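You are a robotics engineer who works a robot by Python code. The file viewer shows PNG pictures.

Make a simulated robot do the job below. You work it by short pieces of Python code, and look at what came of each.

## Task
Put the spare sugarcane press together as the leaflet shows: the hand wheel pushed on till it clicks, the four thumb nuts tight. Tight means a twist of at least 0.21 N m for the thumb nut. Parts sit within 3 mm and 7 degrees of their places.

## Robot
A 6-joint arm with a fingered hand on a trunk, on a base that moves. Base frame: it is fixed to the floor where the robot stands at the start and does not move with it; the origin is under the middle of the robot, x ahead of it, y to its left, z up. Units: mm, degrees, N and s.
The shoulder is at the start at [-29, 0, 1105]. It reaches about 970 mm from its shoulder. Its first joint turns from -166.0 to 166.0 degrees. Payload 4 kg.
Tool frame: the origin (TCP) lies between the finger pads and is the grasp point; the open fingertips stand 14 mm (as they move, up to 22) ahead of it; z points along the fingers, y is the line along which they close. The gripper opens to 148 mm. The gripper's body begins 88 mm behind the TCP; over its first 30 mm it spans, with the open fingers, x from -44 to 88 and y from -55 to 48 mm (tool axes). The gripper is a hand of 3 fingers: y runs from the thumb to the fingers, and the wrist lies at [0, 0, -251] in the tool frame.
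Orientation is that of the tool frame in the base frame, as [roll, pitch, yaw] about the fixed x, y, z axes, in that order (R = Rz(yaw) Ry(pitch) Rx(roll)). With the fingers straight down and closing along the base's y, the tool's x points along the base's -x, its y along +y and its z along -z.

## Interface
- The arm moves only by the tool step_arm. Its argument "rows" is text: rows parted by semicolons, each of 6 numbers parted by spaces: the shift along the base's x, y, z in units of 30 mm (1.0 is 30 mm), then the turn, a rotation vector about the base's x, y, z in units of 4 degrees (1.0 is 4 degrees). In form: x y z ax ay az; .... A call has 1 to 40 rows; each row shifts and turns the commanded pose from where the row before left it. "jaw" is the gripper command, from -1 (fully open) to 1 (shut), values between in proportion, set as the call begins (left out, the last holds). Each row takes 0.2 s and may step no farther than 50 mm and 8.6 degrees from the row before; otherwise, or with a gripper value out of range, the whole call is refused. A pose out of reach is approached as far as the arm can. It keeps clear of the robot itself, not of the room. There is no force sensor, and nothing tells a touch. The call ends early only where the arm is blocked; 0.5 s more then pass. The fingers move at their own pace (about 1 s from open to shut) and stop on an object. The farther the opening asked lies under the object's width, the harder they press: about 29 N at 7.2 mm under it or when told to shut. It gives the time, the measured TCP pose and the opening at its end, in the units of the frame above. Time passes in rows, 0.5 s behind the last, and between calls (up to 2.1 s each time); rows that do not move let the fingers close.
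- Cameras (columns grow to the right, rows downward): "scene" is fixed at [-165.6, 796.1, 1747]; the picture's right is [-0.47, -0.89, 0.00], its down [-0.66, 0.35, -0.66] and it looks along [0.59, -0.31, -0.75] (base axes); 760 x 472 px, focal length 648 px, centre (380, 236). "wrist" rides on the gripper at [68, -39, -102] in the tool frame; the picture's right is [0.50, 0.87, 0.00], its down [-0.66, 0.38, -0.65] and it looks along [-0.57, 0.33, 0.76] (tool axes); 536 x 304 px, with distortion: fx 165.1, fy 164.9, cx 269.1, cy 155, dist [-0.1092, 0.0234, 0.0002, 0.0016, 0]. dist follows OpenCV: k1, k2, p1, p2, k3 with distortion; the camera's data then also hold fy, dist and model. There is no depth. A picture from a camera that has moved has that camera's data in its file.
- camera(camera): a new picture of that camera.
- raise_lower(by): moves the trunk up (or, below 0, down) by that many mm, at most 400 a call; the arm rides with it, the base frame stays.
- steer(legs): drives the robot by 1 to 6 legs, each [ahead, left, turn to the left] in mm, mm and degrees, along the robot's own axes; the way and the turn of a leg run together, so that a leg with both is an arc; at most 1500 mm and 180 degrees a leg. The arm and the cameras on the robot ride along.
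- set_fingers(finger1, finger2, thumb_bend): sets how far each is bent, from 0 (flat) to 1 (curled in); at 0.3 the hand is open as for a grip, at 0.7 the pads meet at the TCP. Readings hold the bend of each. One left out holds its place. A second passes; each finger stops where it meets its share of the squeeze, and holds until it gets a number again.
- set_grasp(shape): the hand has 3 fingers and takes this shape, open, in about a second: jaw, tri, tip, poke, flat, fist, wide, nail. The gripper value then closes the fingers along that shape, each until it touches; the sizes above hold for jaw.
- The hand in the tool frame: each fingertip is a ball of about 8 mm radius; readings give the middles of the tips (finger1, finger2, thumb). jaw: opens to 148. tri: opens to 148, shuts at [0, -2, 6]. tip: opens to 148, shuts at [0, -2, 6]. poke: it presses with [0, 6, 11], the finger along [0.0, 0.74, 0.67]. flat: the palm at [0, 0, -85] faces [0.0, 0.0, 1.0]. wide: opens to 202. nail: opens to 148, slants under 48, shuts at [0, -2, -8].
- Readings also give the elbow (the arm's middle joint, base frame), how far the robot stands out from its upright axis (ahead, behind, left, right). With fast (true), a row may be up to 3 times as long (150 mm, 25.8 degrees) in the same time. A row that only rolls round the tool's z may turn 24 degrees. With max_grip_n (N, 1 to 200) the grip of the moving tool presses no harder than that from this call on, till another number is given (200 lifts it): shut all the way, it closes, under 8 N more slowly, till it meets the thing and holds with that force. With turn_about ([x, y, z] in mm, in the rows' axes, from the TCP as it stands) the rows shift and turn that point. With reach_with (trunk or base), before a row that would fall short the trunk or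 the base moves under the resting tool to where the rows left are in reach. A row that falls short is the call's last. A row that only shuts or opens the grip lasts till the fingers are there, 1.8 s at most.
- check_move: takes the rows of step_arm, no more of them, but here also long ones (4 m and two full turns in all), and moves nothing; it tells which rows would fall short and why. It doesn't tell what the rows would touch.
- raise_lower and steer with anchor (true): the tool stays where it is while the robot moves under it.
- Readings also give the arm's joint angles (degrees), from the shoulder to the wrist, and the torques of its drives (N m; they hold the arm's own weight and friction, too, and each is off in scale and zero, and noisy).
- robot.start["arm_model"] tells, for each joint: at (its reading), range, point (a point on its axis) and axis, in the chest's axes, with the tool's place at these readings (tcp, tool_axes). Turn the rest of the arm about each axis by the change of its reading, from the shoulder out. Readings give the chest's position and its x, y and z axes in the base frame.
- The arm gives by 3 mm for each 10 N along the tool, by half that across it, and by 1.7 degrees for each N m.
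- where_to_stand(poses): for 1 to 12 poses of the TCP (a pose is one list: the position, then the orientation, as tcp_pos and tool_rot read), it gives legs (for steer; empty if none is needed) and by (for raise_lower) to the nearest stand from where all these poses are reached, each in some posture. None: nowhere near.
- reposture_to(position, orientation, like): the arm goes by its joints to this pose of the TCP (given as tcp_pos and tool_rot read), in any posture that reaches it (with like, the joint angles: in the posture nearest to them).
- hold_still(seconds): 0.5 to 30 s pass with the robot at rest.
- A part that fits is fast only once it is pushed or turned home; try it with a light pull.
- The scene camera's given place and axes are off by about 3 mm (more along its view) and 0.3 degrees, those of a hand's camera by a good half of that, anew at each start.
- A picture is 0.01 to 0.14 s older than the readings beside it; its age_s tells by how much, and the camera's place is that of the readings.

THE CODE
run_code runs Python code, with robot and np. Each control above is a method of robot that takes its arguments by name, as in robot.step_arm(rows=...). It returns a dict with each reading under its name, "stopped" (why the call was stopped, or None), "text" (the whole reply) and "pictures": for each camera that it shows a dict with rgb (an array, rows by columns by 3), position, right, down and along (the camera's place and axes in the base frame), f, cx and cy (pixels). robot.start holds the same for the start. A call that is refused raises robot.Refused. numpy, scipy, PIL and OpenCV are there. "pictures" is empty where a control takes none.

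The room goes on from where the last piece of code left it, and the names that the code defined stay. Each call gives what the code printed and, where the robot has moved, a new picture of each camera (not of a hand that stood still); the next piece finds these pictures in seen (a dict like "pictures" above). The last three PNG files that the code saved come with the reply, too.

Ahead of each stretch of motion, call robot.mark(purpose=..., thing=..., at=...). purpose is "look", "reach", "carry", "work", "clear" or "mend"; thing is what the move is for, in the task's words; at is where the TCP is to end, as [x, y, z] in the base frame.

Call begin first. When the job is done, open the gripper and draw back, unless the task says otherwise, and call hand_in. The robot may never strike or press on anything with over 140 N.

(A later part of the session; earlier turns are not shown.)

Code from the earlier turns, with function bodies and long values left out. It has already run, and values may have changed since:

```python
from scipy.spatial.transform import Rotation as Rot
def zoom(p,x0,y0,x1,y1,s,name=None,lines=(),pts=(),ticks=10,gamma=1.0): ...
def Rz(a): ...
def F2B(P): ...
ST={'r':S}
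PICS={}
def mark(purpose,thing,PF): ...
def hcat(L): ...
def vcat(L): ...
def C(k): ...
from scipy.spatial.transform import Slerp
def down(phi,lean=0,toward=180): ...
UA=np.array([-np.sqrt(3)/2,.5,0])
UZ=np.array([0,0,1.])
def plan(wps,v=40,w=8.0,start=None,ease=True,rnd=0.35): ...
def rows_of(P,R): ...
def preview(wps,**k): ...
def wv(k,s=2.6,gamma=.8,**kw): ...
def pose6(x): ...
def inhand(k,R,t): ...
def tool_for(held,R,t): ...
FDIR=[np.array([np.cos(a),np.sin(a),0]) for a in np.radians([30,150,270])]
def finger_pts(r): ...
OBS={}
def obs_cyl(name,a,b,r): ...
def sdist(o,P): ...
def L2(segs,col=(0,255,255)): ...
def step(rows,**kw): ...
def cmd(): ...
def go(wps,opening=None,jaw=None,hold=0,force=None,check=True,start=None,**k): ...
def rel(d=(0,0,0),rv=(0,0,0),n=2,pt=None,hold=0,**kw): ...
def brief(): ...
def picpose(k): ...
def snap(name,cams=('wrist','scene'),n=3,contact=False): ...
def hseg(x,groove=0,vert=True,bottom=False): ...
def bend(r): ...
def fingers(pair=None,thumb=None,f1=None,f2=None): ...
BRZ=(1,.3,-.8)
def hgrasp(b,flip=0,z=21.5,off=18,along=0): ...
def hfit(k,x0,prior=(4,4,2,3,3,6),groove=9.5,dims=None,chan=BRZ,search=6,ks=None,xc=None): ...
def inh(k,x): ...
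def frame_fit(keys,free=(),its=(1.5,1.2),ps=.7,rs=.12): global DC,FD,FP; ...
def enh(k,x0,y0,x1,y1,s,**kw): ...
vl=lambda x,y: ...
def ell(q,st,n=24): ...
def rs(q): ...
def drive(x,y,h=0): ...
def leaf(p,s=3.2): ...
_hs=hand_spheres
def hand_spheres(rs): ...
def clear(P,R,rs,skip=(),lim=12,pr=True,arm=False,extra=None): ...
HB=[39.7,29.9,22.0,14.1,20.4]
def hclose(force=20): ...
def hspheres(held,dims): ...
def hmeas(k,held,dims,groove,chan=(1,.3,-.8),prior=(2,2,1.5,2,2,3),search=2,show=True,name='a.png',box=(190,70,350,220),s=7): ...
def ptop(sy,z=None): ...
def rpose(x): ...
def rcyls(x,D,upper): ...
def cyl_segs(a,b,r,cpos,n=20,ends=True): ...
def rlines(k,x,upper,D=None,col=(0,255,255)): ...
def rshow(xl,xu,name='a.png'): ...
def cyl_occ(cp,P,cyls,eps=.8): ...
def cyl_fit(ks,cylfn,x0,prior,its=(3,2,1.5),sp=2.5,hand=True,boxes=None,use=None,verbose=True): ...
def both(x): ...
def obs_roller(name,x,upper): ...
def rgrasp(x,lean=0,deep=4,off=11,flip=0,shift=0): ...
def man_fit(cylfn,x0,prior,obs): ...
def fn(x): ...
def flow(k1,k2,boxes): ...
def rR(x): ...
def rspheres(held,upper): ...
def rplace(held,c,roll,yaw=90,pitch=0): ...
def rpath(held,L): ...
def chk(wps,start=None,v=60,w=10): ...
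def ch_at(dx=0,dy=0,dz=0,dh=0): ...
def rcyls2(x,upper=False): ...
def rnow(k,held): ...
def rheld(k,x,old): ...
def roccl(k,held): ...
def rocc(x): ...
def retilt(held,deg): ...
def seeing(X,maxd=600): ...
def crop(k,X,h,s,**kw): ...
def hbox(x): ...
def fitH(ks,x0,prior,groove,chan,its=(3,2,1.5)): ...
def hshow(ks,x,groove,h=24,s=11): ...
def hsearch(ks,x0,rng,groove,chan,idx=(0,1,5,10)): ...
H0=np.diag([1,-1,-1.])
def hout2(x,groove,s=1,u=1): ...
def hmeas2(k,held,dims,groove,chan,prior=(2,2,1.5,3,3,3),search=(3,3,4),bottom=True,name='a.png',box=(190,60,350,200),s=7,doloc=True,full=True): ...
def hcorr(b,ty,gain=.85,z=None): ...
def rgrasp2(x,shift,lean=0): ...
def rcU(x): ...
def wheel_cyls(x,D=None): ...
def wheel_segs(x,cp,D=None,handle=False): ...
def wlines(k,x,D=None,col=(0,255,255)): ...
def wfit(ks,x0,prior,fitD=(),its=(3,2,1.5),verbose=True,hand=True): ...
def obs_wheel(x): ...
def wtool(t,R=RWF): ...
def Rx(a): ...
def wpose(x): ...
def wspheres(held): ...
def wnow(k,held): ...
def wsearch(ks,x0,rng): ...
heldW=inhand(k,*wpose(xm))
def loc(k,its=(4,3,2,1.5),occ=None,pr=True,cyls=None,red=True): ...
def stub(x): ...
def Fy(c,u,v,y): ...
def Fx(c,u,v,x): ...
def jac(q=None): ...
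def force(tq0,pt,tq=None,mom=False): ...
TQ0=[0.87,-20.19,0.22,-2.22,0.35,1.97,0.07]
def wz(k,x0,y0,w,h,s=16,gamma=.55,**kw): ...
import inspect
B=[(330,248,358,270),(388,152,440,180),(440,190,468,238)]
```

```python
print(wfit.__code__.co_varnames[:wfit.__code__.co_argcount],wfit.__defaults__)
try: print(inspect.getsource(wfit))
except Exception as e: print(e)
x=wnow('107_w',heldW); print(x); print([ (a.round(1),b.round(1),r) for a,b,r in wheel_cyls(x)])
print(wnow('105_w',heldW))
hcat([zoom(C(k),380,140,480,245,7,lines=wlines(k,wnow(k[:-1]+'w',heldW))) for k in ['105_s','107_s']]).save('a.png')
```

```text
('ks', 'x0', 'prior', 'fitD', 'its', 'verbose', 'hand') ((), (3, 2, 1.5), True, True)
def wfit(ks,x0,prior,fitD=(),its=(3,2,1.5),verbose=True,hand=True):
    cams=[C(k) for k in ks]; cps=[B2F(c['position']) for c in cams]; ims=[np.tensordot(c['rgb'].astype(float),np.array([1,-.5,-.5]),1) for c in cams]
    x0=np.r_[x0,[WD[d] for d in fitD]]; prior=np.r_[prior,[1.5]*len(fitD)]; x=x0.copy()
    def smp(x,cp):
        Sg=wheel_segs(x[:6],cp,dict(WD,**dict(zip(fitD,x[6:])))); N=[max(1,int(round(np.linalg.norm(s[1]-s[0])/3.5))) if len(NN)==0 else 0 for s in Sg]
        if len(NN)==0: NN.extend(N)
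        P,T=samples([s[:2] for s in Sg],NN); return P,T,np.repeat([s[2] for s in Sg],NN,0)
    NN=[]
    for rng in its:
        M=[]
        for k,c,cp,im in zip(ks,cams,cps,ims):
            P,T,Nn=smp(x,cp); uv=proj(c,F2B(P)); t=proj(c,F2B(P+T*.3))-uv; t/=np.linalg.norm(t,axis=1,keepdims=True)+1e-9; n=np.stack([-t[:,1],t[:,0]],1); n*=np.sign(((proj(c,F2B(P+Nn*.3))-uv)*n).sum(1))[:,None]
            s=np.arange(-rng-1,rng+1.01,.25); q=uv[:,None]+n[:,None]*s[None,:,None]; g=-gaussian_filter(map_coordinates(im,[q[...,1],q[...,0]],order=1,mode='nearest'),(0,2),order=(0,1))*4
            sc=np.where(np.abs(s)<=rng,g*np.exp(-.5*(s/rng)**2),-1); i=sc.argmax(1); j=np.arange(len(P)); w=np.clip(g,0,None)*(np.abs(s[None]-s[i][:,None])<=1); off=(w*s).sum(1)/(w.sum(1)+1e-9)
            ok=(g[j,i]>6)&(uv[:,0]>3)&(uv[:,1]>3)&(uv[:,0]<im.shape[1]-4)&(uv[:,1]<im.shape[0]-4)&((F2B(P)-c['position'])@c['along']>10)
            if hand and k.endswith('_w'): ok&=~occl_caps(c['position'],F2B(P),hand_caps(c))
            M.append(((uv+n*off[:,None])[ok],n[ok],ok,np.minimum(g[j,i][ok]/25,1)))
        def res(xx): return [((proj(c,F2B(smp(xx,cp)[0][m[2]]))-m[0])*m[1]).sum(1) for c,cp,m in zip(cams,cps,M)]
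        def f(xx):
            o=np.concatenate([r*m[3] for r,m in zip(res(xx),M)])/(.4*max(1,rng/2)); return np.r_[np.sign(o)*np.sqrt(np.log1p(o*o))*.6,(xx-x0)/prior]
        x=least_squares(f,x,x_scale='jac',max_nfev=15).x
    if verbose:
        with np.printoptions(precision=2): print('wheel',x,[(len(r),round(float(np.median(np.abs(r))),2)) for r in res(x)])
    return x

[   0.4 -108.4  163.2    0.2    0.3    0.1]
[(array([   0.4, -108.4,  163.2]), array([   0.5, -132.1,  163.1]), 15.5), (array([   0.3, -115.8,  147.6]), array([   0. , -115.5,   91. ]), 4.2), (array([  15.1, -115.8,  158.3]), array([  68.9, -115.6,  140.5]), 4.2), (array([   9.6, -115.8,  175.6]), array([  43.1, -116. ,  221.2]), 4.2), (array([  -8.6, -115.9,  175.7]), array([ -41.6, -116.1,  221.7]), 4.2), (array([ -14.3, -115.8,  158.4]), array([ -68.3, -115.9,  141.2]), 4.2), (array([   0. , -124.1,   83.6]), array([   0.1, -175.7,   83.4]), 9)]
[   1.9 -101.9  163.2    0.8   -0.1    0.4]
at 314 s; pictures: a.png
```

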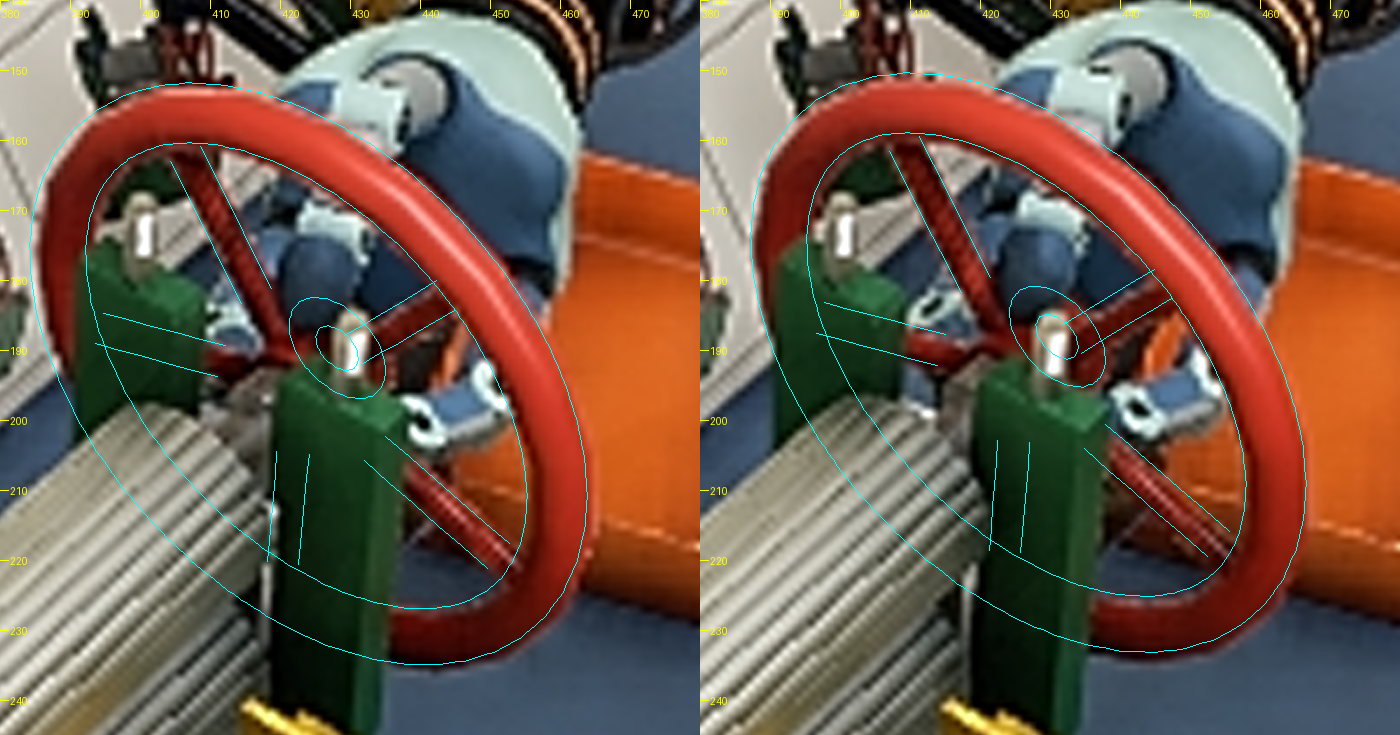

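```python
xW=wfit(['107_s'],np.r_[0,-108.5,162,0,0,0],[.5,2,.5,.3,3,.3])
def obs_wheel2(x):
    for k in [k for k in OBS if k.startswith('wh')]: OBS.pop(k)
    for i,(a,b,r) in enumerate(wheel_cyls(x)): obs_cyl('wh%d'%i,a,b,r)
    OBS['whrim']=('tor',np.array([x[0],x[1]-7.4,x[2]]),np.array([0,1.,0]),79.5,7.4)
obs_wheel2(np.r_[0,-109,162,0,xW[4],0])
print(seeing((165.5,-522.5,20)))
bz=np.r_[165.5,-522.5,0,0,0,89,HB]
Pg,Rg=hgrasp(bz,0,22,14); print(Pg)
P0,R0=cmd()
Rm=Slerp([0,1],Rot.from_matrix([R0,Rg]))
print(np.degrees(Rot.from_matrix(Rg@R0.T).as_rotvec()))
wps=[(P0-R0[:,2]*45+[0,0,0],R0,25),(np.array([45,-250,165.]),Rm(.15).as_matrix()),(np.array([130,-480,130.]),Rm(.85).as_matrix()),(Pg+[-5,-3,48],Rg)]
P,R=plan(wps,start=cmd(),v=45,w=8); clear(P,R,(20,20,38),lim=40,arm=True); preview(wps,start=cmd(),v=45,w=8)
clear(Pg,Rg,(12,12,40),lim=40,arm=True)
chk(wps)
```

```text
wheel [  -0.73 -108.8   161.8     0.11    0.13    0.08] [(288, 0.15)]
[(126, '17_w', [368.0, 45.0]), (172, '18_w', [339.0, 39.0]), (188, '16_w', [343.0, 41.0]), (361, '51_w', [80.0, 203.0]), (361, '52_w', [79.0, 204.0]), (368, '50_w', [90.0, 192.0]), (370, '81_w', [233.0, 229.0]), (371, '53_w', [99.0, 195.0]), (375, '80_w', [236.0, 222.0]), (416, '49_w', [165.0, 193.0]), (494, '48_w', [176.0, 142.0]), (536, '64_w', [516.0, 116.0]), (538, '63_w', [515.0, 117.0]), (568, '62_w', [475.0, 105.0]), (576, '83_w', [479.0, 113.0]), (577, '61_w', [467.0, 105.0]), (578, '39_w', [18.0, 213.0]), (591, '82_w', [467.0, 107.0]), (591, '84_w', [466.0, 109.0]), (592, '65_w', [458.0, 98.0])]
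[ 179.5 -522.7   22. ]
[-57.9 -83.9  54.7]
clear: [('wh3', 0.3, 'thd', 0), ('wh0', 1.3, 'f2d', 0), ('wh2', 2.7, 'f1d', 0), ('wh5', 5.2, 'f2d', 0), ('wh1', 5.5, 'f2d', 0), ('rU5', 9.3, 'f2d', 0), ('wh4', 9.5, 'thd', 0), ('leaflet', 11.4, 'f1p', 19), ('rU4', 13.0, 'f1d', 0), ('spR', 14.6, 'f1d', 0), ('rightwall', 17.3, 'body', 19), ('postRB', 18.9, 'f1d', 0), ('whrim', 19.4, 'f1p', 0), ('rU3', 22.0, 'f1d', 0), ('rL3', 26.6, 'f1d', 0), ('wh6', 26.6, 'f2p', 1), ('postRF', 31.5, 'f2d', 0), ('lowR', 32.9, 'f1d', 0), ('rU0', 39.6, 'f1d', 0)]
19 rows; qmin [ 30.2  50.7   0.   57.7   5.4  53.4 -42.8] qmax [ 39.9  63.5   0.   98.7  43.3 117.   12. ] end [ 39.9  53.8   0.   66.4   6.9  53.4 -42.8] err 0.0
clear: [('table', 3.5, 'f1d', 0), ('leaflet', 7.3, 'f1p', 0), ('rightwall', 20.3, 'body', 0), ('foot', 28.8, 'f1d', 0)]
14 would fall short: row 4, 5 (row 4: joint 5 at its end (1 is at the shoulder); short by 31.0 mm and 7.0 degrees; another posture of the arm reaches the last pose; with reach_with the robot looks for a place from which the rows are in reach)
fingertips at the last pose, as now bent (base frame): [[840.0, 26.0, 824.0], [846.0, 12.0, 824.0], [809.0, 8.0, 825.0]]
at 314 s; pictures: scene, wrist
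```

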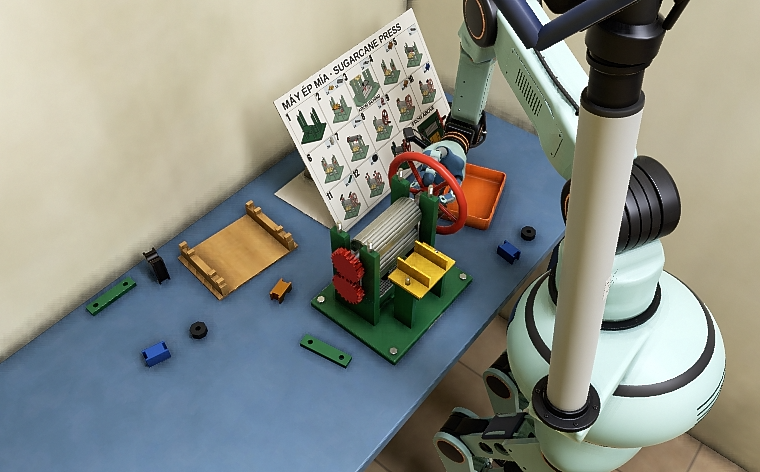

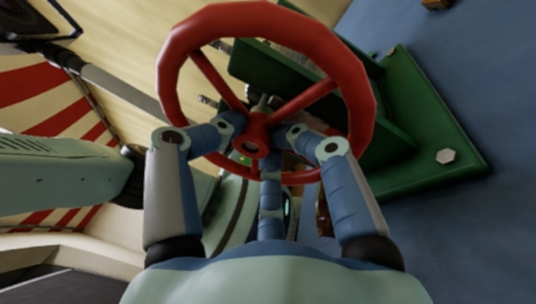

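```python
wps=[(P0+[6,-30,1],Rm(.03).as_matrix(),22),(P0+[22,-75,10],Rm(.13).as_matrix(),35),(np.array([60,-300,160.]),Rm(.42).as_matrix()),(np.array([140,-490,125.]),Rm(.9).as_matrix()),(Pg+[-7,-2,48],Rg)]
P,R=plan(wps,start=cmd(),v=45,w=8); clear(P,R,(15,15,35),lim=30,arm=True); clear(P[3:],R[3:],(15,15,35),lim=30); preview(wps,start=cmd(),v=45,w=8)
print(robot.check_move(rows='; '.join(rows_of(P,R)))['text'])
hcat([crop(k,(165.5,-522.5,10),35,7,lines=L2(hseg(bz,0,bottom=False),(255,0,255))) for k in ['17_w','18_w']]).save('a.png')
```

```text
clear: [('wh0', -2.8, 'f2d', 0), ('wh3', -1.1, 'thd', 0), ('wh2', 1.2, 'f1d', 0), ('wh1', 1.3, 'f2d', 0), ('wh5', 3.9, 'f2d', 0), ('rU5', 4.9, 'f2d', 1), ('wh4', 7.6, 'thd', 0), ('rU4', 10.3, 'f1d', 0), ('spR', 16.2, 'f1d', 0), ('leaflet', 16.4, 'f1p', 18), ('rightwall', 18.3, 'body', 18), ('rU3', 20.0, 'f1d', 0), ('postRB', 20.6, 'f1d', 0), ('whrim', 22.7, 'f1p', 0), ('wh6', 27.0, 'f2p', 0), ('rL3', 28.0, 'f1d', 0)]
clear: [('leaflet', 16.4, 'f1p', 15), ('rightwall', 18.3, 'body', 15), ('wh0', 26.4, 'f1d', 0)]
18 rows; qmin [ 30.2  49.    0.   65.8   5.5  53.  -42.9] qmax [ 39.9  60.9   0.   98.7  43.3 111.5   9.4] end [ 39.9  53.5   0.   67.2   7.   53.  -42.9] err 0.0
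every row is in reach
fingertips at the last pose, as now bent (base frame): [[837.0, 26.0, 824.0], [844.0, 12.0, 824.0], [807.0, 8.0, 825.0]]
at 314 s; pictures: scene, wrist, a.png
```

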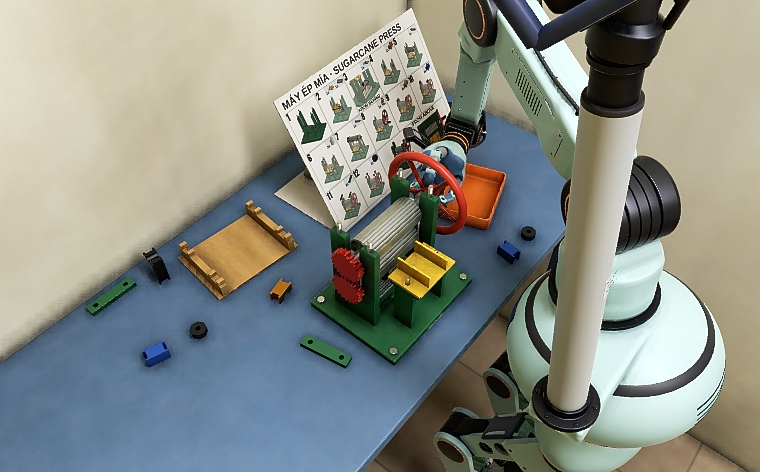

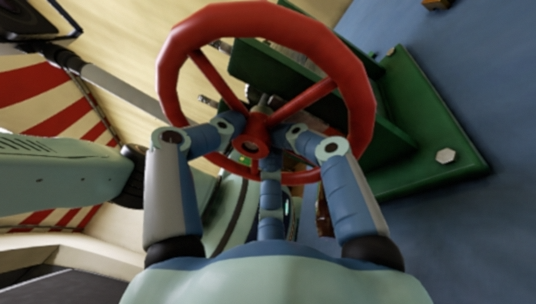

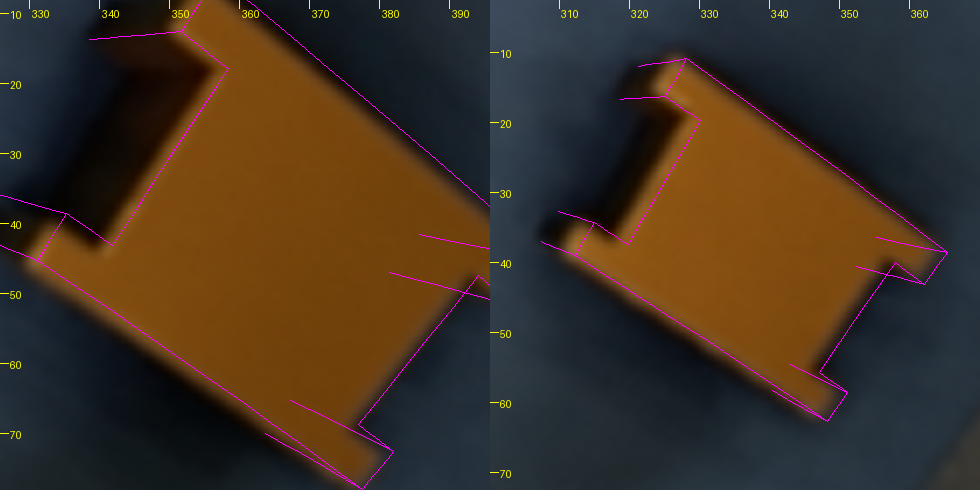

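```python
mark('clear','hand wheel',P0+[22,-75,10])
fingers(pair=16,thumb=36); print(ST['r']['fingertips'])
rows=rows_of(P,R)
step(rows[:5]) if False else None
mark('reach','upper bronze bearing',wps[-1][0])
go(wps,v=45,w=8); brief()
snap('108')
b=hfit('108_w',bz,groove=0,prior=(3,3,.3,.3,.3,4),search=4)
vcat([wv('108_w'),hcat([hshow(['108_w'],b,0),zoom(C('108_s'),380,140,480,245,4)])]).save('a.png')
flow('107_s','108_s',B)
```

```text
[[16.4, 9.0, 6.3], [-16.0, 8.4, 5.1], [-0.1, -36.6, 4.9]]
t 319.2 tcp [ 170.6 -523.4   70.8] -cmd [-1.9  1.4  0.8] [-0.1  0.3 -0.3] phi -61.3 tilt [-0.3 -0.1] w 34.0 
  tq [1.39, -23.33, 0.25, -6.28, 0.1, 0.04, 0.07] tips [[14.1, 9.8, 5.6], [-15.8, 9.4, 5.4], [-0.1, -36.6, 4.9]]
fit [ 165.01 -519.93    0.54   -0.27    0.11   89.12   39.69   29.92   22.09   14.09   20.42] [(114, 0.12)]
[(-0.08, 0.09, 0.968), (-0.18, -0.04, 0.721), (-0.0, 0.03, 0.776)]
at 319 s; pictures: scene, wrist, a.png
```

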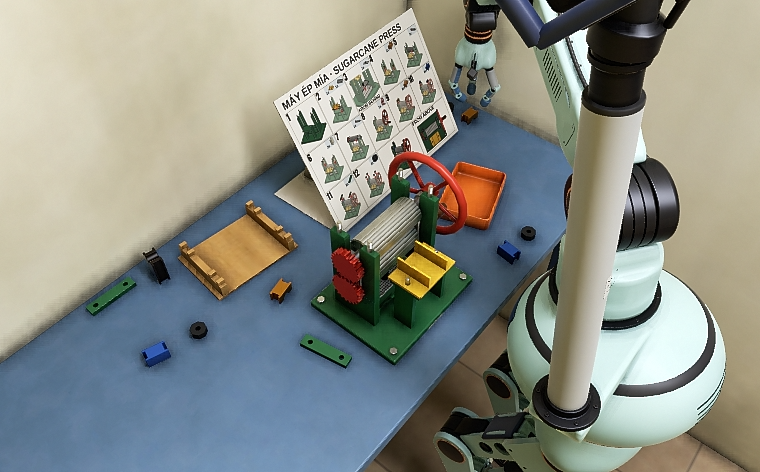

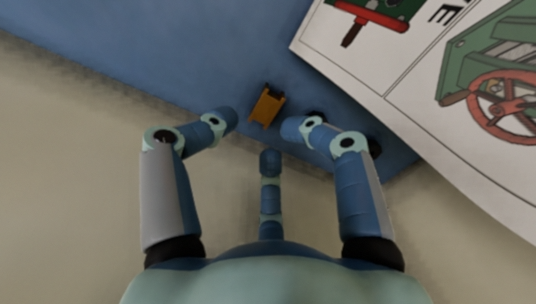

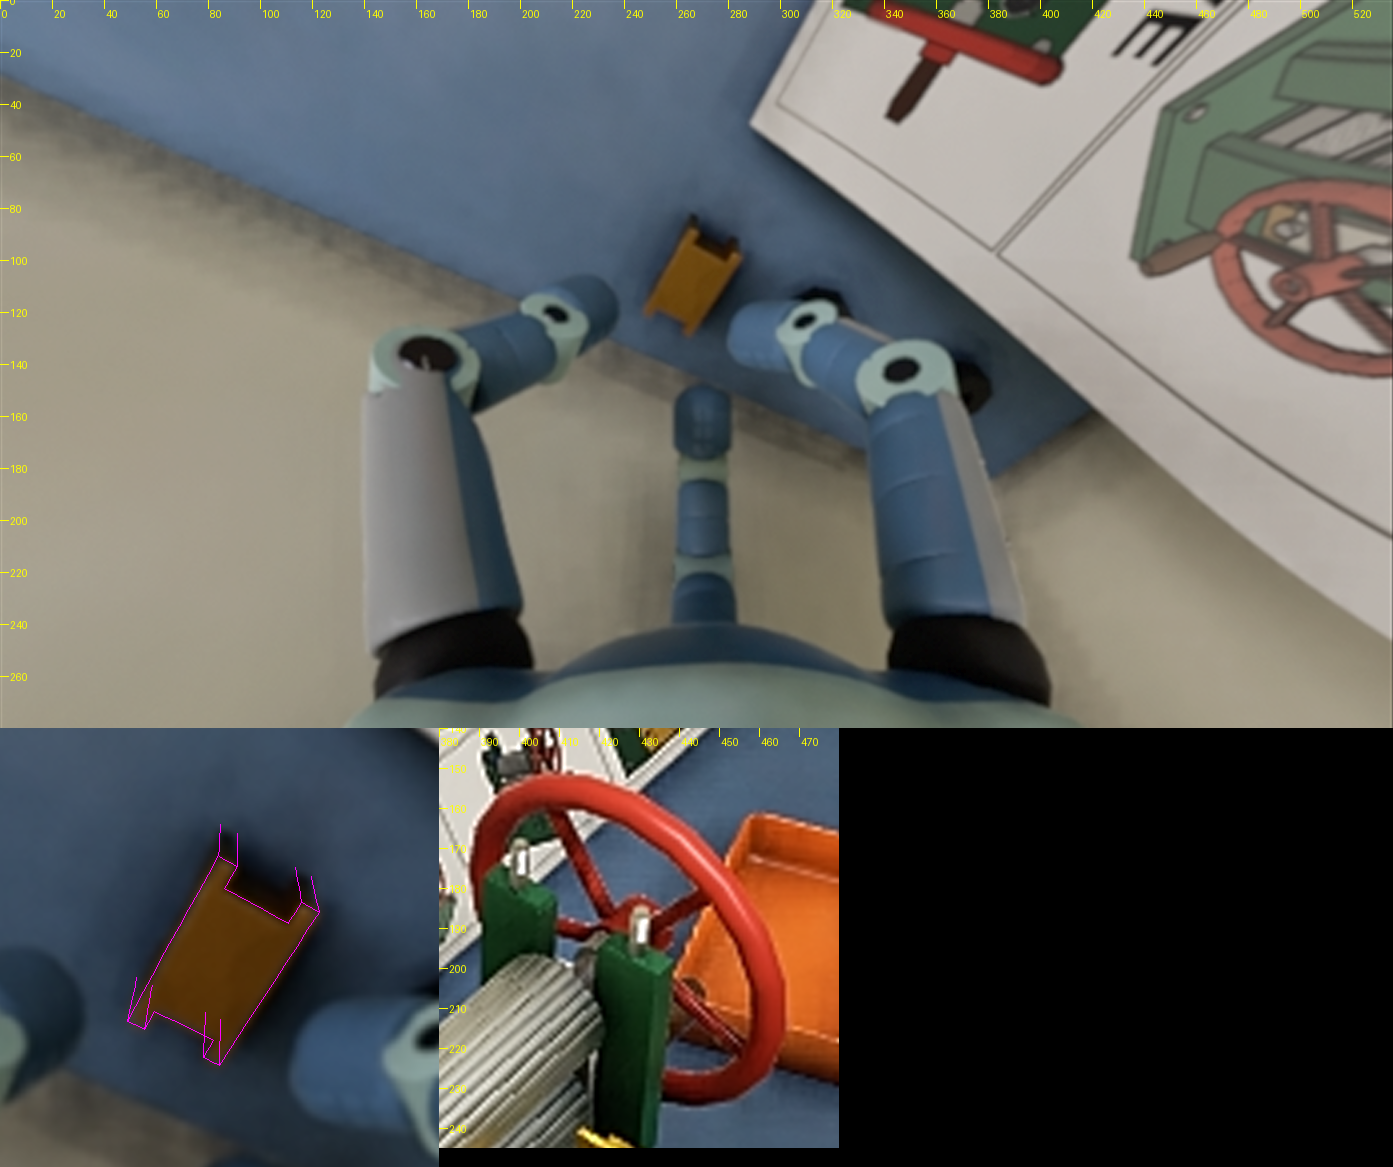

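```python
def tipsph(tips):
    o=[]
    for n,t,u in zip(('f1','f2','th'),tips,FDIR):
        r=np.array(t)@u; Q=[u*p[0]+UZ*p[1] for p in finger_pts(r)]; off=np.array(t,float)-Q[3]; Q[3]=Q[3]+off+u*2.5+UZ*2.5; Q[2]=Q[2]+off+u*1.5; Q[1]=Q[1]+off*.6
        for i,(rad,m) in enumerate(((10.5,8),(10,8),(10,6))):
            for s in np.linspace(0,1,m): o.append((n+'pmd'[i],Q[i]+(Q[i+1]-Q[i])*s,rad))
    return [n for n,_,_ in o],np.array([p for _,p,_ in o]),np.array([r for _,_,r in o],float)
def tclear(P,R,tips,keys=None,lim=10,pr=True):
    N,Q,rad=tipsph(tips); P=np.atleast_2d(P); R=np.array(R).reshape(-1,3,3); best={}
    for i,(p,r) in enumerate(zip(P,R)):
        X=p+Q@r.T
        for k in keys or OBS:
            d=sdist(OBS[k],X)-rad; j=d.argmin()
            if d[j]<best.get(k,(1e9,))[0]: best[k]=(round(float(d[j]),1),N[j],i)
    if pr: print([(k,)+v for v,k in sorted((v,k) for k,v in best.items() if v[0]<lim)])
    return min(v[0] for v in best.values())
tips=[[5.5,7,4],[-5.5,7,4],[0,-25,6]]
for lean in (0,5,10,15):
    for zb in (210,205,201,197):
        R1=down(-150,lean,90); P1=np.array([0,-79.2,zb])-R1@[0,-9.3,22]
        print(lean,zb,P1,end=' '); tclear(P1,R1,tips)
```

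```text
0 210 [  0.  -88.5 232. ] [('whrim', 2.7, 'f1d', 0)]
0 205 [  0.  -88.5 227. ] [('whrim', 1.9, 'f1m', 0)]
0 201 [  0.  -88.5 223. ] [('whrim', 0.5, 'f1m', 0), ('postRB', 7.4, 'f1d', 0), ('postRF', 7.4, 'f2d', 0)]
0 197 [  0.  -88.5 219. ] [('whrim', -0.8, 'f1m', 0), ('postRB', 5.2, 'f1d', 0), ('postRF', 5.2, 'f2d', 0)]
5 210 [  0.  -86.5 232.7] [('whrim', 5.1, 'f1d', 0)]
5 205 [  0.  -86.5 227.7] [('whrim', 5.7, 'f1d', 0)]
5 201 [  0.  -86.5 223.7] [('whrim', 4.7, 'f1m', 0), ('postRB', 7.6, 'f1d', 0), ('postRF', 7.6, 'f2d', 0)]
5 197 [  0.  -86.5 219.7] [('whrim', 3.7, 'f1m', 0), ('postRB', 5.0, 'f1d', 0), ('postRF', 5.0, 'f2d', 0), ('rU0', 9.3, 'thd', 0)]
10 210 [  0.  -84.5 233.3] [('whrim', 7.3, 'f1d', 0)]
10 205 [  0.  -84.5 228.3] [('whrim', 8.3, 'f1d', 0)]
10 201 [  0.  -84.5 224.3] [('postRB', 7.9, 'f1d', 0), ('postRF', 7.9, 'f2d', 0), ('whrim', 8.9, 'f1m', 0)]
10 197 [  0.  -84.5 220.3] [('postRB', 5.0, 'f1d', 0), ('postRF', 5.0, 'f2d', 0), ('rU0', 7.5, 'thd', 0), ('whrim', 8.1, 'f1m', 0)]
15 210 [  0.  -82.5 233.7] [('whrim', 9.1, 'f1d', 0)]
15 205 [  0.  -82.5 228.7] []
15 201 [  0.  -82.5 224.7] [('postRB', 8.2, 'f1d', 0), ('postRF', 8.2, 'f2d', 0), ('rU0', 9.7, 'thd', 0)]
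15 197 [  0.  -82.5 220.7] [('postRB', 5.0, 'f1d', 0), ('postRF', 5.0, 'f2d', 0), ('rU0', 5.7, 'thd', 0)]
at 319 s; pictures: none, as the robot has not moved
```

```python
Pg,Rg=hgrasp(b,0,22,18); 
P,R=plan([(Pg+[0,0,18],Rg),(Pg,Rg)],start=cmd(),v=20); clear(P,R,(9,9,43),lim=15)
mark('reach','upper bronze bearing',Pg)
fingers(pair=9,thumb=42)
go([(Pg+[0,0,18],Rg),(Pg,Rg,12)],v=20); brief()
snap('109')
b2=hfit('109_w',b,groove=0,prior=(3,3,.3,.3,.3,4),search=3); print(inhand('109_w',*pose6(b2))[1])
zoom(C('109_w'),190,60,350,200,6,gamma=.7,lines=L2(hseg(b2,0,bottom=False),(255,0,255))).save('a.png')
```

```text
clear: [('table', 3.5, 'f1d', 4), ('leaflet', 5.6, 'f1p', 4)]
t 321.6 tcp [ 181.3 -521.5   19.8] -cmd [-1.7 -1.3 -2.2] [-0.2  0.2 -0. ] phi -60.9 tilt [-0.2 -0.2] w 33.8 
  tq [1.42, -23.29, 0.11, -6.37, 0.09, -0.01, 0.08] tips [[7.9, 4.7, 6.8], [-7.9, 4.9, 5.9], [0.2, -42.2, 4.4]]
fit [ 165.07 -519.07    0.83   -0.41    0.13   89.18   39.7    29.91   22.03   14.1    20.41] [(114, 0.09)]
[  1.1 -17.4  20.1]
at 322 s; pictures: scene, wrist, a.png
```

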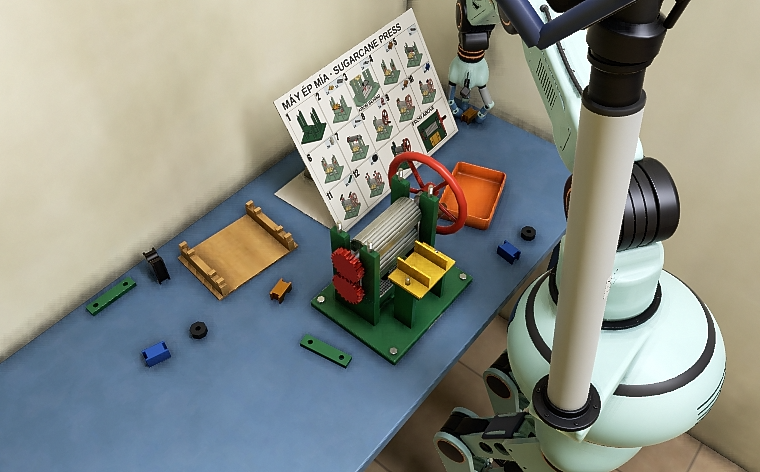

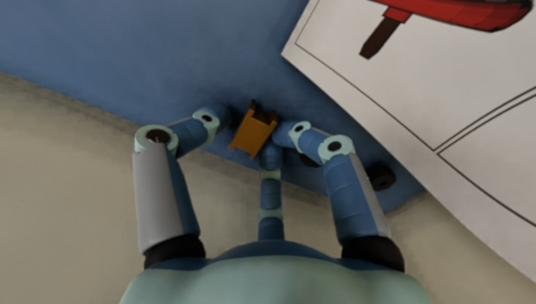

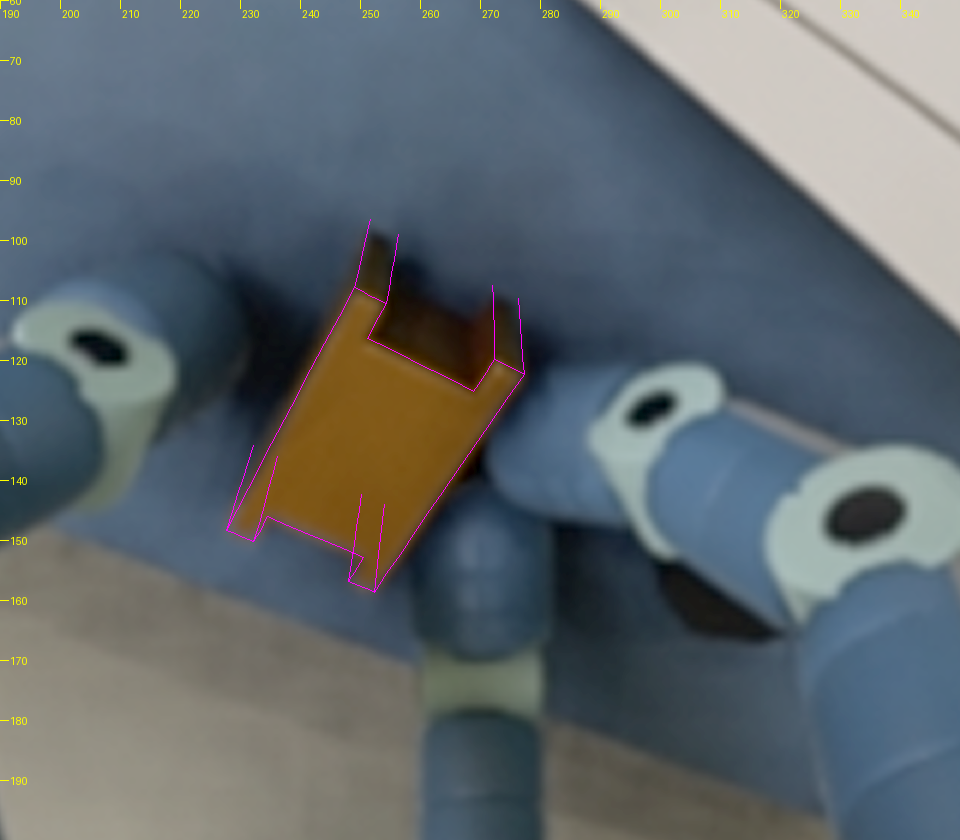

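```python
hclose(18)
mark('carry','upper bronze bearing',(0,-87,224))
go([(cmd()[0]+[-2,0,22],None)],v=14); brief()
snap('110')
b,held=hmeas2('110_w',(H0,np.array([1,-9.5,20.5])),HB,0,BRZ,doloc=False,search=(4,3,5))
```

```text
t 322.8 tcp [ 180.3 -520.1   21.7] -cmd [-2.7  0.1 -0.3] [-0.1  0.4  0.1] phi -60.8 tilt [-0.4 -0.1] w 18.7 
  tq [0.81, -21.46, 0.23, -6.04, 0.32, -0.2, 0.07] tips [[5.2, 6.0, 2.9], [-5.5, 6.0, 3.4], [0.0, -26.5, 10.2]]
t 323.5 tcp [ 181.  -520.    21.6] -cmd [-2.   0.3 -0.4] [-0.1  0.3  0.1] phi -60.8 tilt [-0.3 -0.1] w 4.7 
  tq [1.46, -22.01, 0.17, -6.01, 0.27, -0.14, -0.01] tips [[5.1, 9.8, 6.0], [-8.9, 10.3, 5.8], [0.6, -23.1, 9.8]]
t 324.5 tcp [ 179.5 -521.9   42.9] -cmd [-1.5 -1.6 -1.1] [-0.1  0.3  0.1] phi -60.8 tilt [-0.3 -0.1] w 6.1 
  tq [1.24, -24.14, 0.15, -6.47, 0.05, 0.07, 0.07] tips [[4.2, 9.1, 4.6], [-6.5, 9.1, 4.8], [0.0, -21.9, 9.6]]
search [ 172.5 -520.1   87.5   20.4] 42.0
fit [ 175.49 -522.76   19.91   -5.25    0.85   86.77   39.71   29.89   21.98   14.12   20.39] [(135, 0.22)]
in hand [-1.7 -5.2 23.2] [174.6  -0.8   2.4]
at 325 s; pictures: scene, wrist, a.png
```

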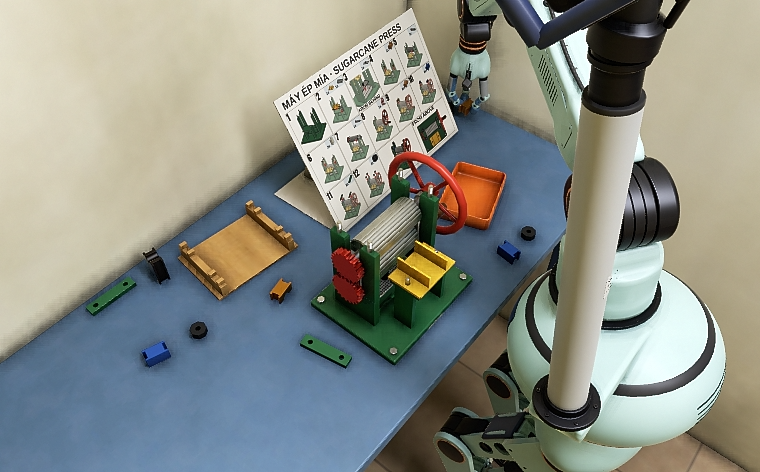

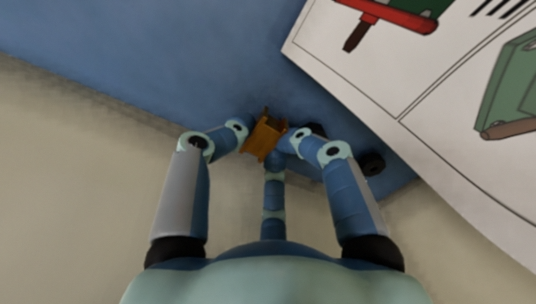

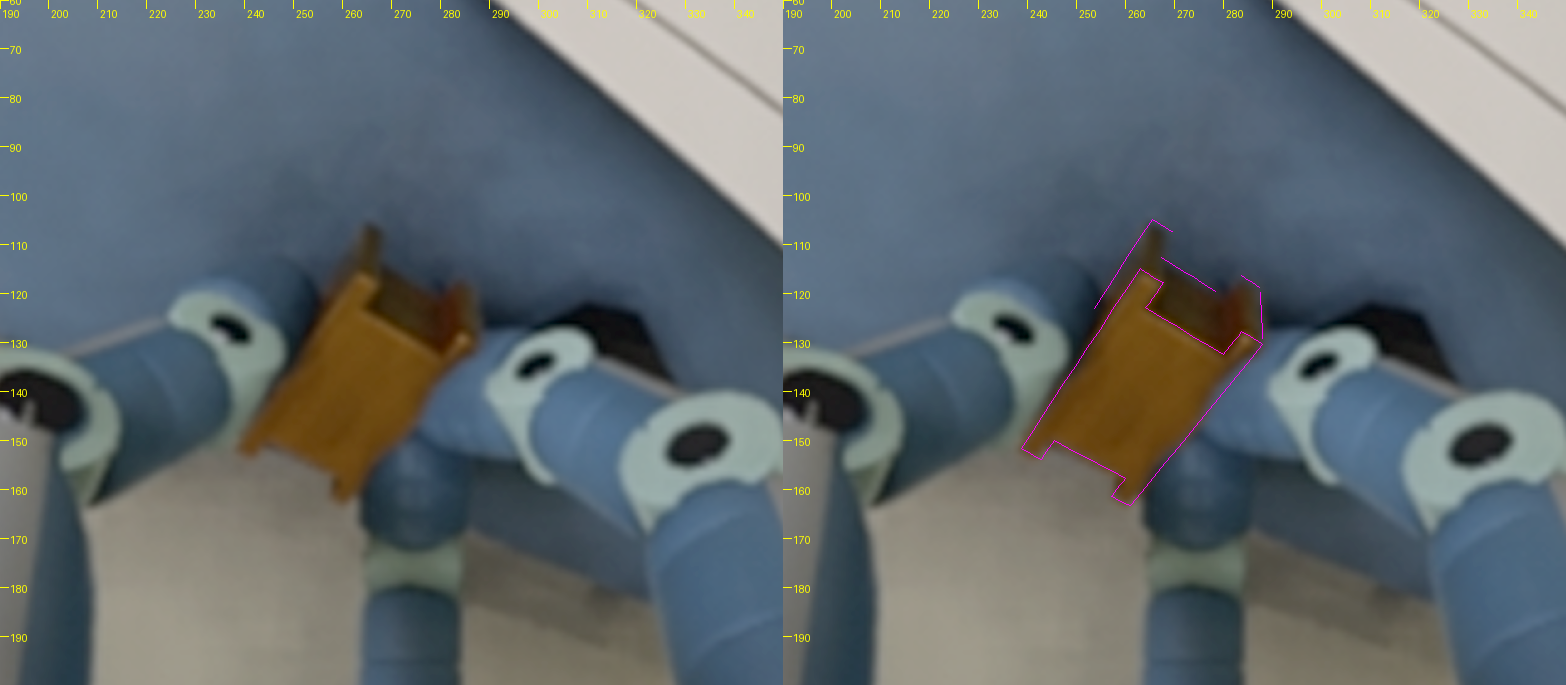

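```python
snap('110',cams=('wrist',),n=8)
b,held=hmeas2('110_w',held,HB,0,BRZ,doloc=False,search=None,prior=(2,2,2,5,5,4),box=(230,98,296,170),s=17)
```

```text
fit [ 175.39 -523.04   19.61   -5.28    0.87   86.72   39.71   29.89   21.99   14.12   20.39] [(136, 0.21)]
in hand [-1.8 -5.1 23.4] [174.6  -0.8   2.4]
at 325 s; pictures: a.png
```

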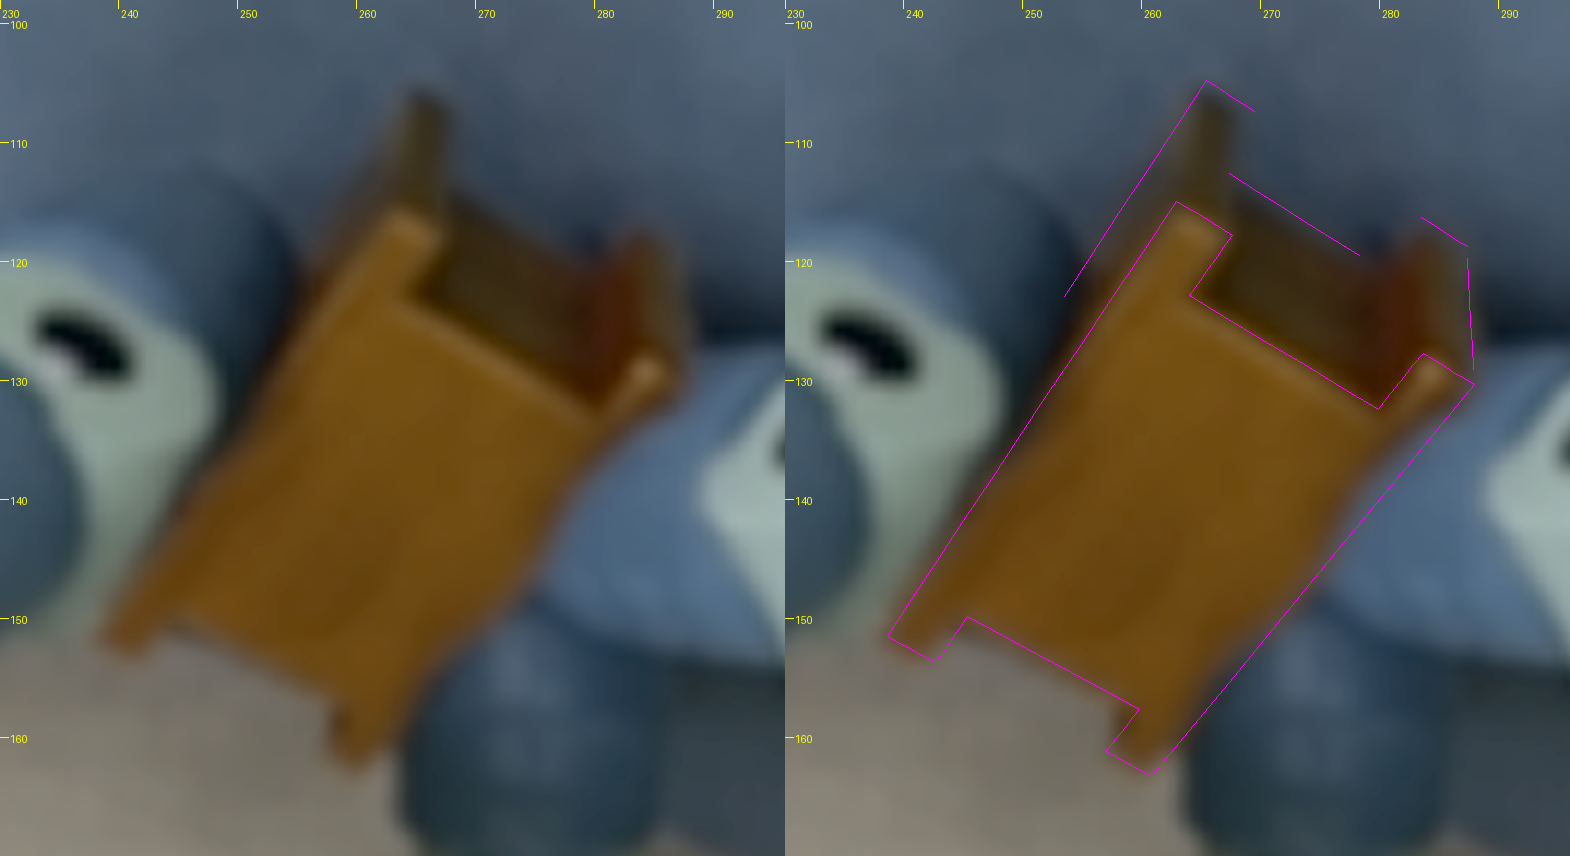

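```python
def hall(x):
    R,t=pose6(x); Lf,Lb,W,Wn,H=x[6:11]; a,bb,w,n=Lf/2,Lb/2,W/2,Wn/2
    O=[(a,w),(a,n),(bb,n),(bb,-n),(a,-n),(a,-w),(-a,-w),(-a,-n),(-bb,-n),(-bb,n),(-a,n),(-a,w),(a,w)]
    T=np.array([(p,q,H) for p,q in O])@R.T+t; Bt=np.array([(p,q,0) for p,q in O])@R.T+t
    return T,Bt
def hlines(x,col=(255,0,255)):
    T,Bt=hall(x); return [(F2B(T),col),(F2B(Bt[:6]),(0,255,255))]
hcat([enh('109_w',222,90,284,165,10,gamma=.7),enh('109_w',222,90,284,165,10,gamma=.7,lines=hlines(b2))]).save('a.png')
b17=hfit('17_w',bz,groove=0,prior=(3,3,3,.3,.3,4),search=3)
b109=hfit('109_w',b2,groove=0,prior=(3,3,3,.3,.3,4),search=1)
b108=hfit('108_w',b2,groove=0,prior=(3,3,3,.3,.3,4),search=2)
hcat([enh('17_w',320,0,410,85,8,gamma=.7),enh('17_w',320,0,410,85,8,gamma=.7,lines=hlines(b17))]).save('b.png')
```

```text
fit [ 164.65 -521.07    1.08    0.02    0.02   89.22   39.69   29.92   21.96   14.16   20.4 ] [(114, 0.05)]
fit [ 165.03 -518.87    1.11   -0.46    0.03   89.19   39.69   29.9    22.01   14.1    20.4 ] [(114, 0.09)]
fit [ 164.84 -519.34    1.85   -0.52   -0.07   89.16   39.68   29.9    22.05   14.08   20.4 ] [(114, 0.08)]
at 325 s; pictures: a.png, b.png
```

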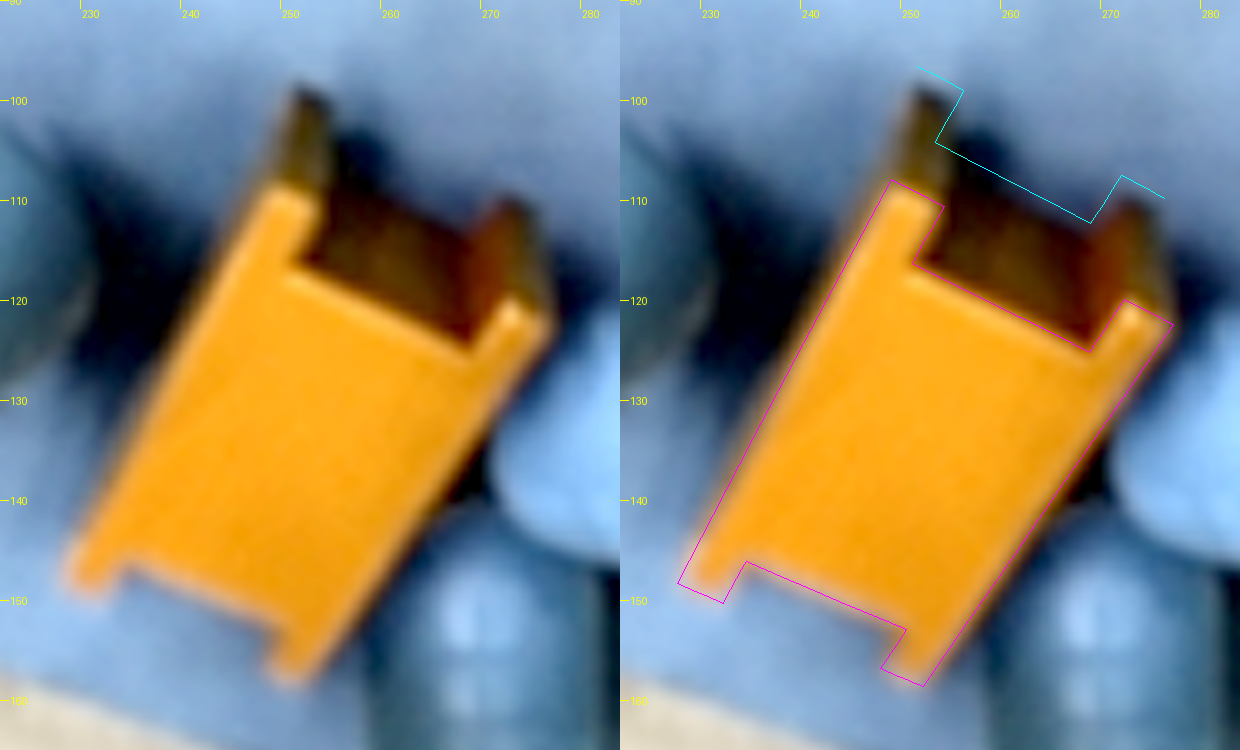

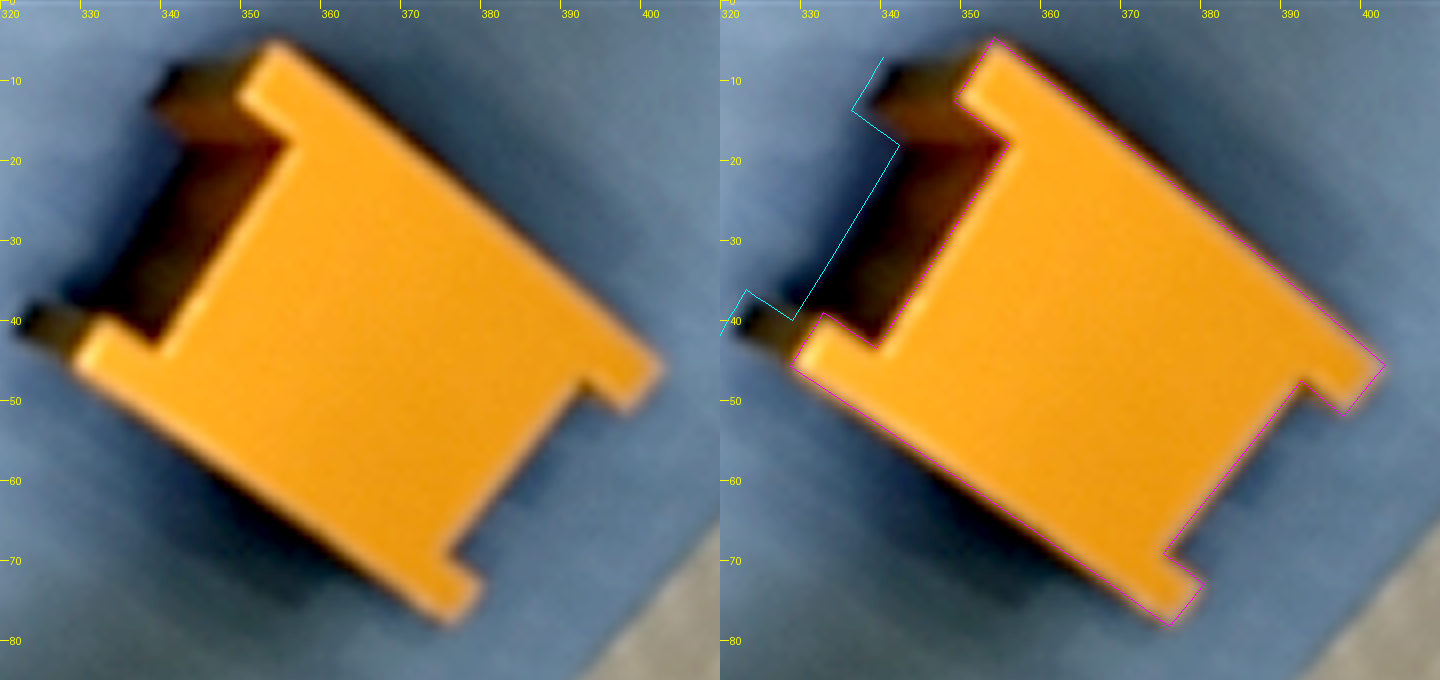

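```python
HU=[39.7,29.9,22.0,14.1,18.0]
b,held=hmeas2('110_w',(held[0],held[1]+[0,0,-2.2]),HU,0,BRZ,doloc=False,search=None,prior=(2,2,2,5,5,4),box=(230,98,296,170),s=17)
tips=ST['r']['fingertips']
def hplace(held,y,zb,tilt=0,x=0,yaw=0):
    Rb=Rx(-tilt)@Rz(yaw)
    P,R=tool_for(held,Rb,(x,y,zb))
    if np.cos(np.arctan2(*(R@UA)[[1,0]])-np.radians(-150))<0: P,R=tool_for(held,Rb@Rz(180),(x,y,zb))
    return P,R
for tilt in (4,6,8):
    for zb in (211,205,200):
        P1,R1=hplace(held,-79.2,zb,tilt); print(tilt,zb,P1,np.degrees((R1@UZ)[:2]).round(1),end=' '); tclear(P1,R1,tips)
P1,R1=hplace(held,-79.2,212,6)
P0,R0=cmd(); Rm=Slerp([0,1],Rot.from_matrix([R0,R1]))
wps=[(P0+[-22,0,45],R0,25),(np.array([90,-400,200.]),Rm(.3).as_matrix()),(np.array([15,-175,296.]),Rm(.9).as_matrix()),(np.array([P1[0],-80,296.]),R1,30),(P1+[0,3,25],R1,20),(P1,R1,12)]
P,R=plan(wps,start=cmd(),v=42,w=8,rnd=.25); clear(P,R,(10,10,23),lim=25,arm=True,extra=hspheres(held,HU)); preview(wps,start=cmd(),v=42,w=8,rnd=.25)
```

```text
fit [ 174.73 -522.33   22.56   -4.35    0.13   86.97   39.71   29.9    21.99   14.11   18.  ] [(133, 0.21)]
in hand [-1.1 -5.8 20.5] [175.5  -0.1   2.2]
4 211 [  1.3 -85.1 231.4] [0.1 0.5] [('whrim', 3.5, 'f2d', 0)]
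4 205 [  1.3 -85.1 225.4] [0.1 0.5] [('whrim', 1.6, 'f2m', 0), ('postRB', 7.5, 'f1d', 0), ('postRF', 8.2, 'f2d', 0)]
4 200 [  1.3 -85.1 220.4] [0.1 0.5] [('whrim', -0.2, 'f2m', 0), ('postRB', 4.3, 'f1d', 0), ('postRF', 5.2, 'f2d', 0), ('rU0', 8.9, 'thd', 0)]
6 211 [  1.3 -84.4 231.6] [ 0.1 -1.5] [('whrim', 4.6, 'f2d', 0)]
6 205 [  1.3 -84.4 225.6] [ 0.1 -1.5] [('whrim', 3.1, 'f2m', 0), ('postRB', 7.7, 'f1d', 0), ('postRF', 8.3, 'f2d', 0)]
6 200 [  1.3 -84.4 220.6] [ 0.1 -1.5] [('whrim', 1.5, 'f2m', 0), ('postRB', 4.3, 'f1d', 0), ('postRF', 5.2, 'f2d', 0), ('rU0', 8.3, 'thd', 0)]
8 211 [  1.3 -83.7 231.8] [ 0.1 -3.5] [('whrim', 5.6, 'f2d', 0)]
8 205 [  1.3 -83.7 225.8] [ 0.1 -3.5] [('whrim', 4.7, 'f2m', 0), ('postRB', 7.9, 'f1d', 0), ('postRF', 8.5, 'f2d', 0)]
8 200 [  1.3 -83.7 220.8] [ 0.1 -3.5] [('whrim', 3.2, 'f2m', 0), ('postRB', 4.3, 'f1d', 0), ('postRF', 5.2, 'f2d', 0), ('rU0', 7.6, 'thd', 0)]
clear: [('postRB', 5.4, 'held', 22), ('postRF', 5.4, 'held', 22), ('studRB', 8.2, 'f1d', 21), ('leaflet', 8.2, 'f1p', 0), ('whrim', 8.6, 'f2d', 22), ('studRF', 8.6, 'held', 21), ('rU0', 21.7, 'held', 22), ('table', 22.4, 'held', 0), ('rightwall', 22.8, 'body', 2), ('wh3', 23.1, 'f1d', 22), ('wh4', 24.2, 'f2d', 22)]
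22 rows; qmin [ -8.2 -10.8   0.   66.2  -3.9  41.5 -43.5] qmax [ 40.1  56.2   0.  134.6   7.2  53.3  98.2] end [ -7.3  -4.5   0.  134.6  -3.9  41.5  97.9] err 0.0
at 325 s; pictures: a.png
```

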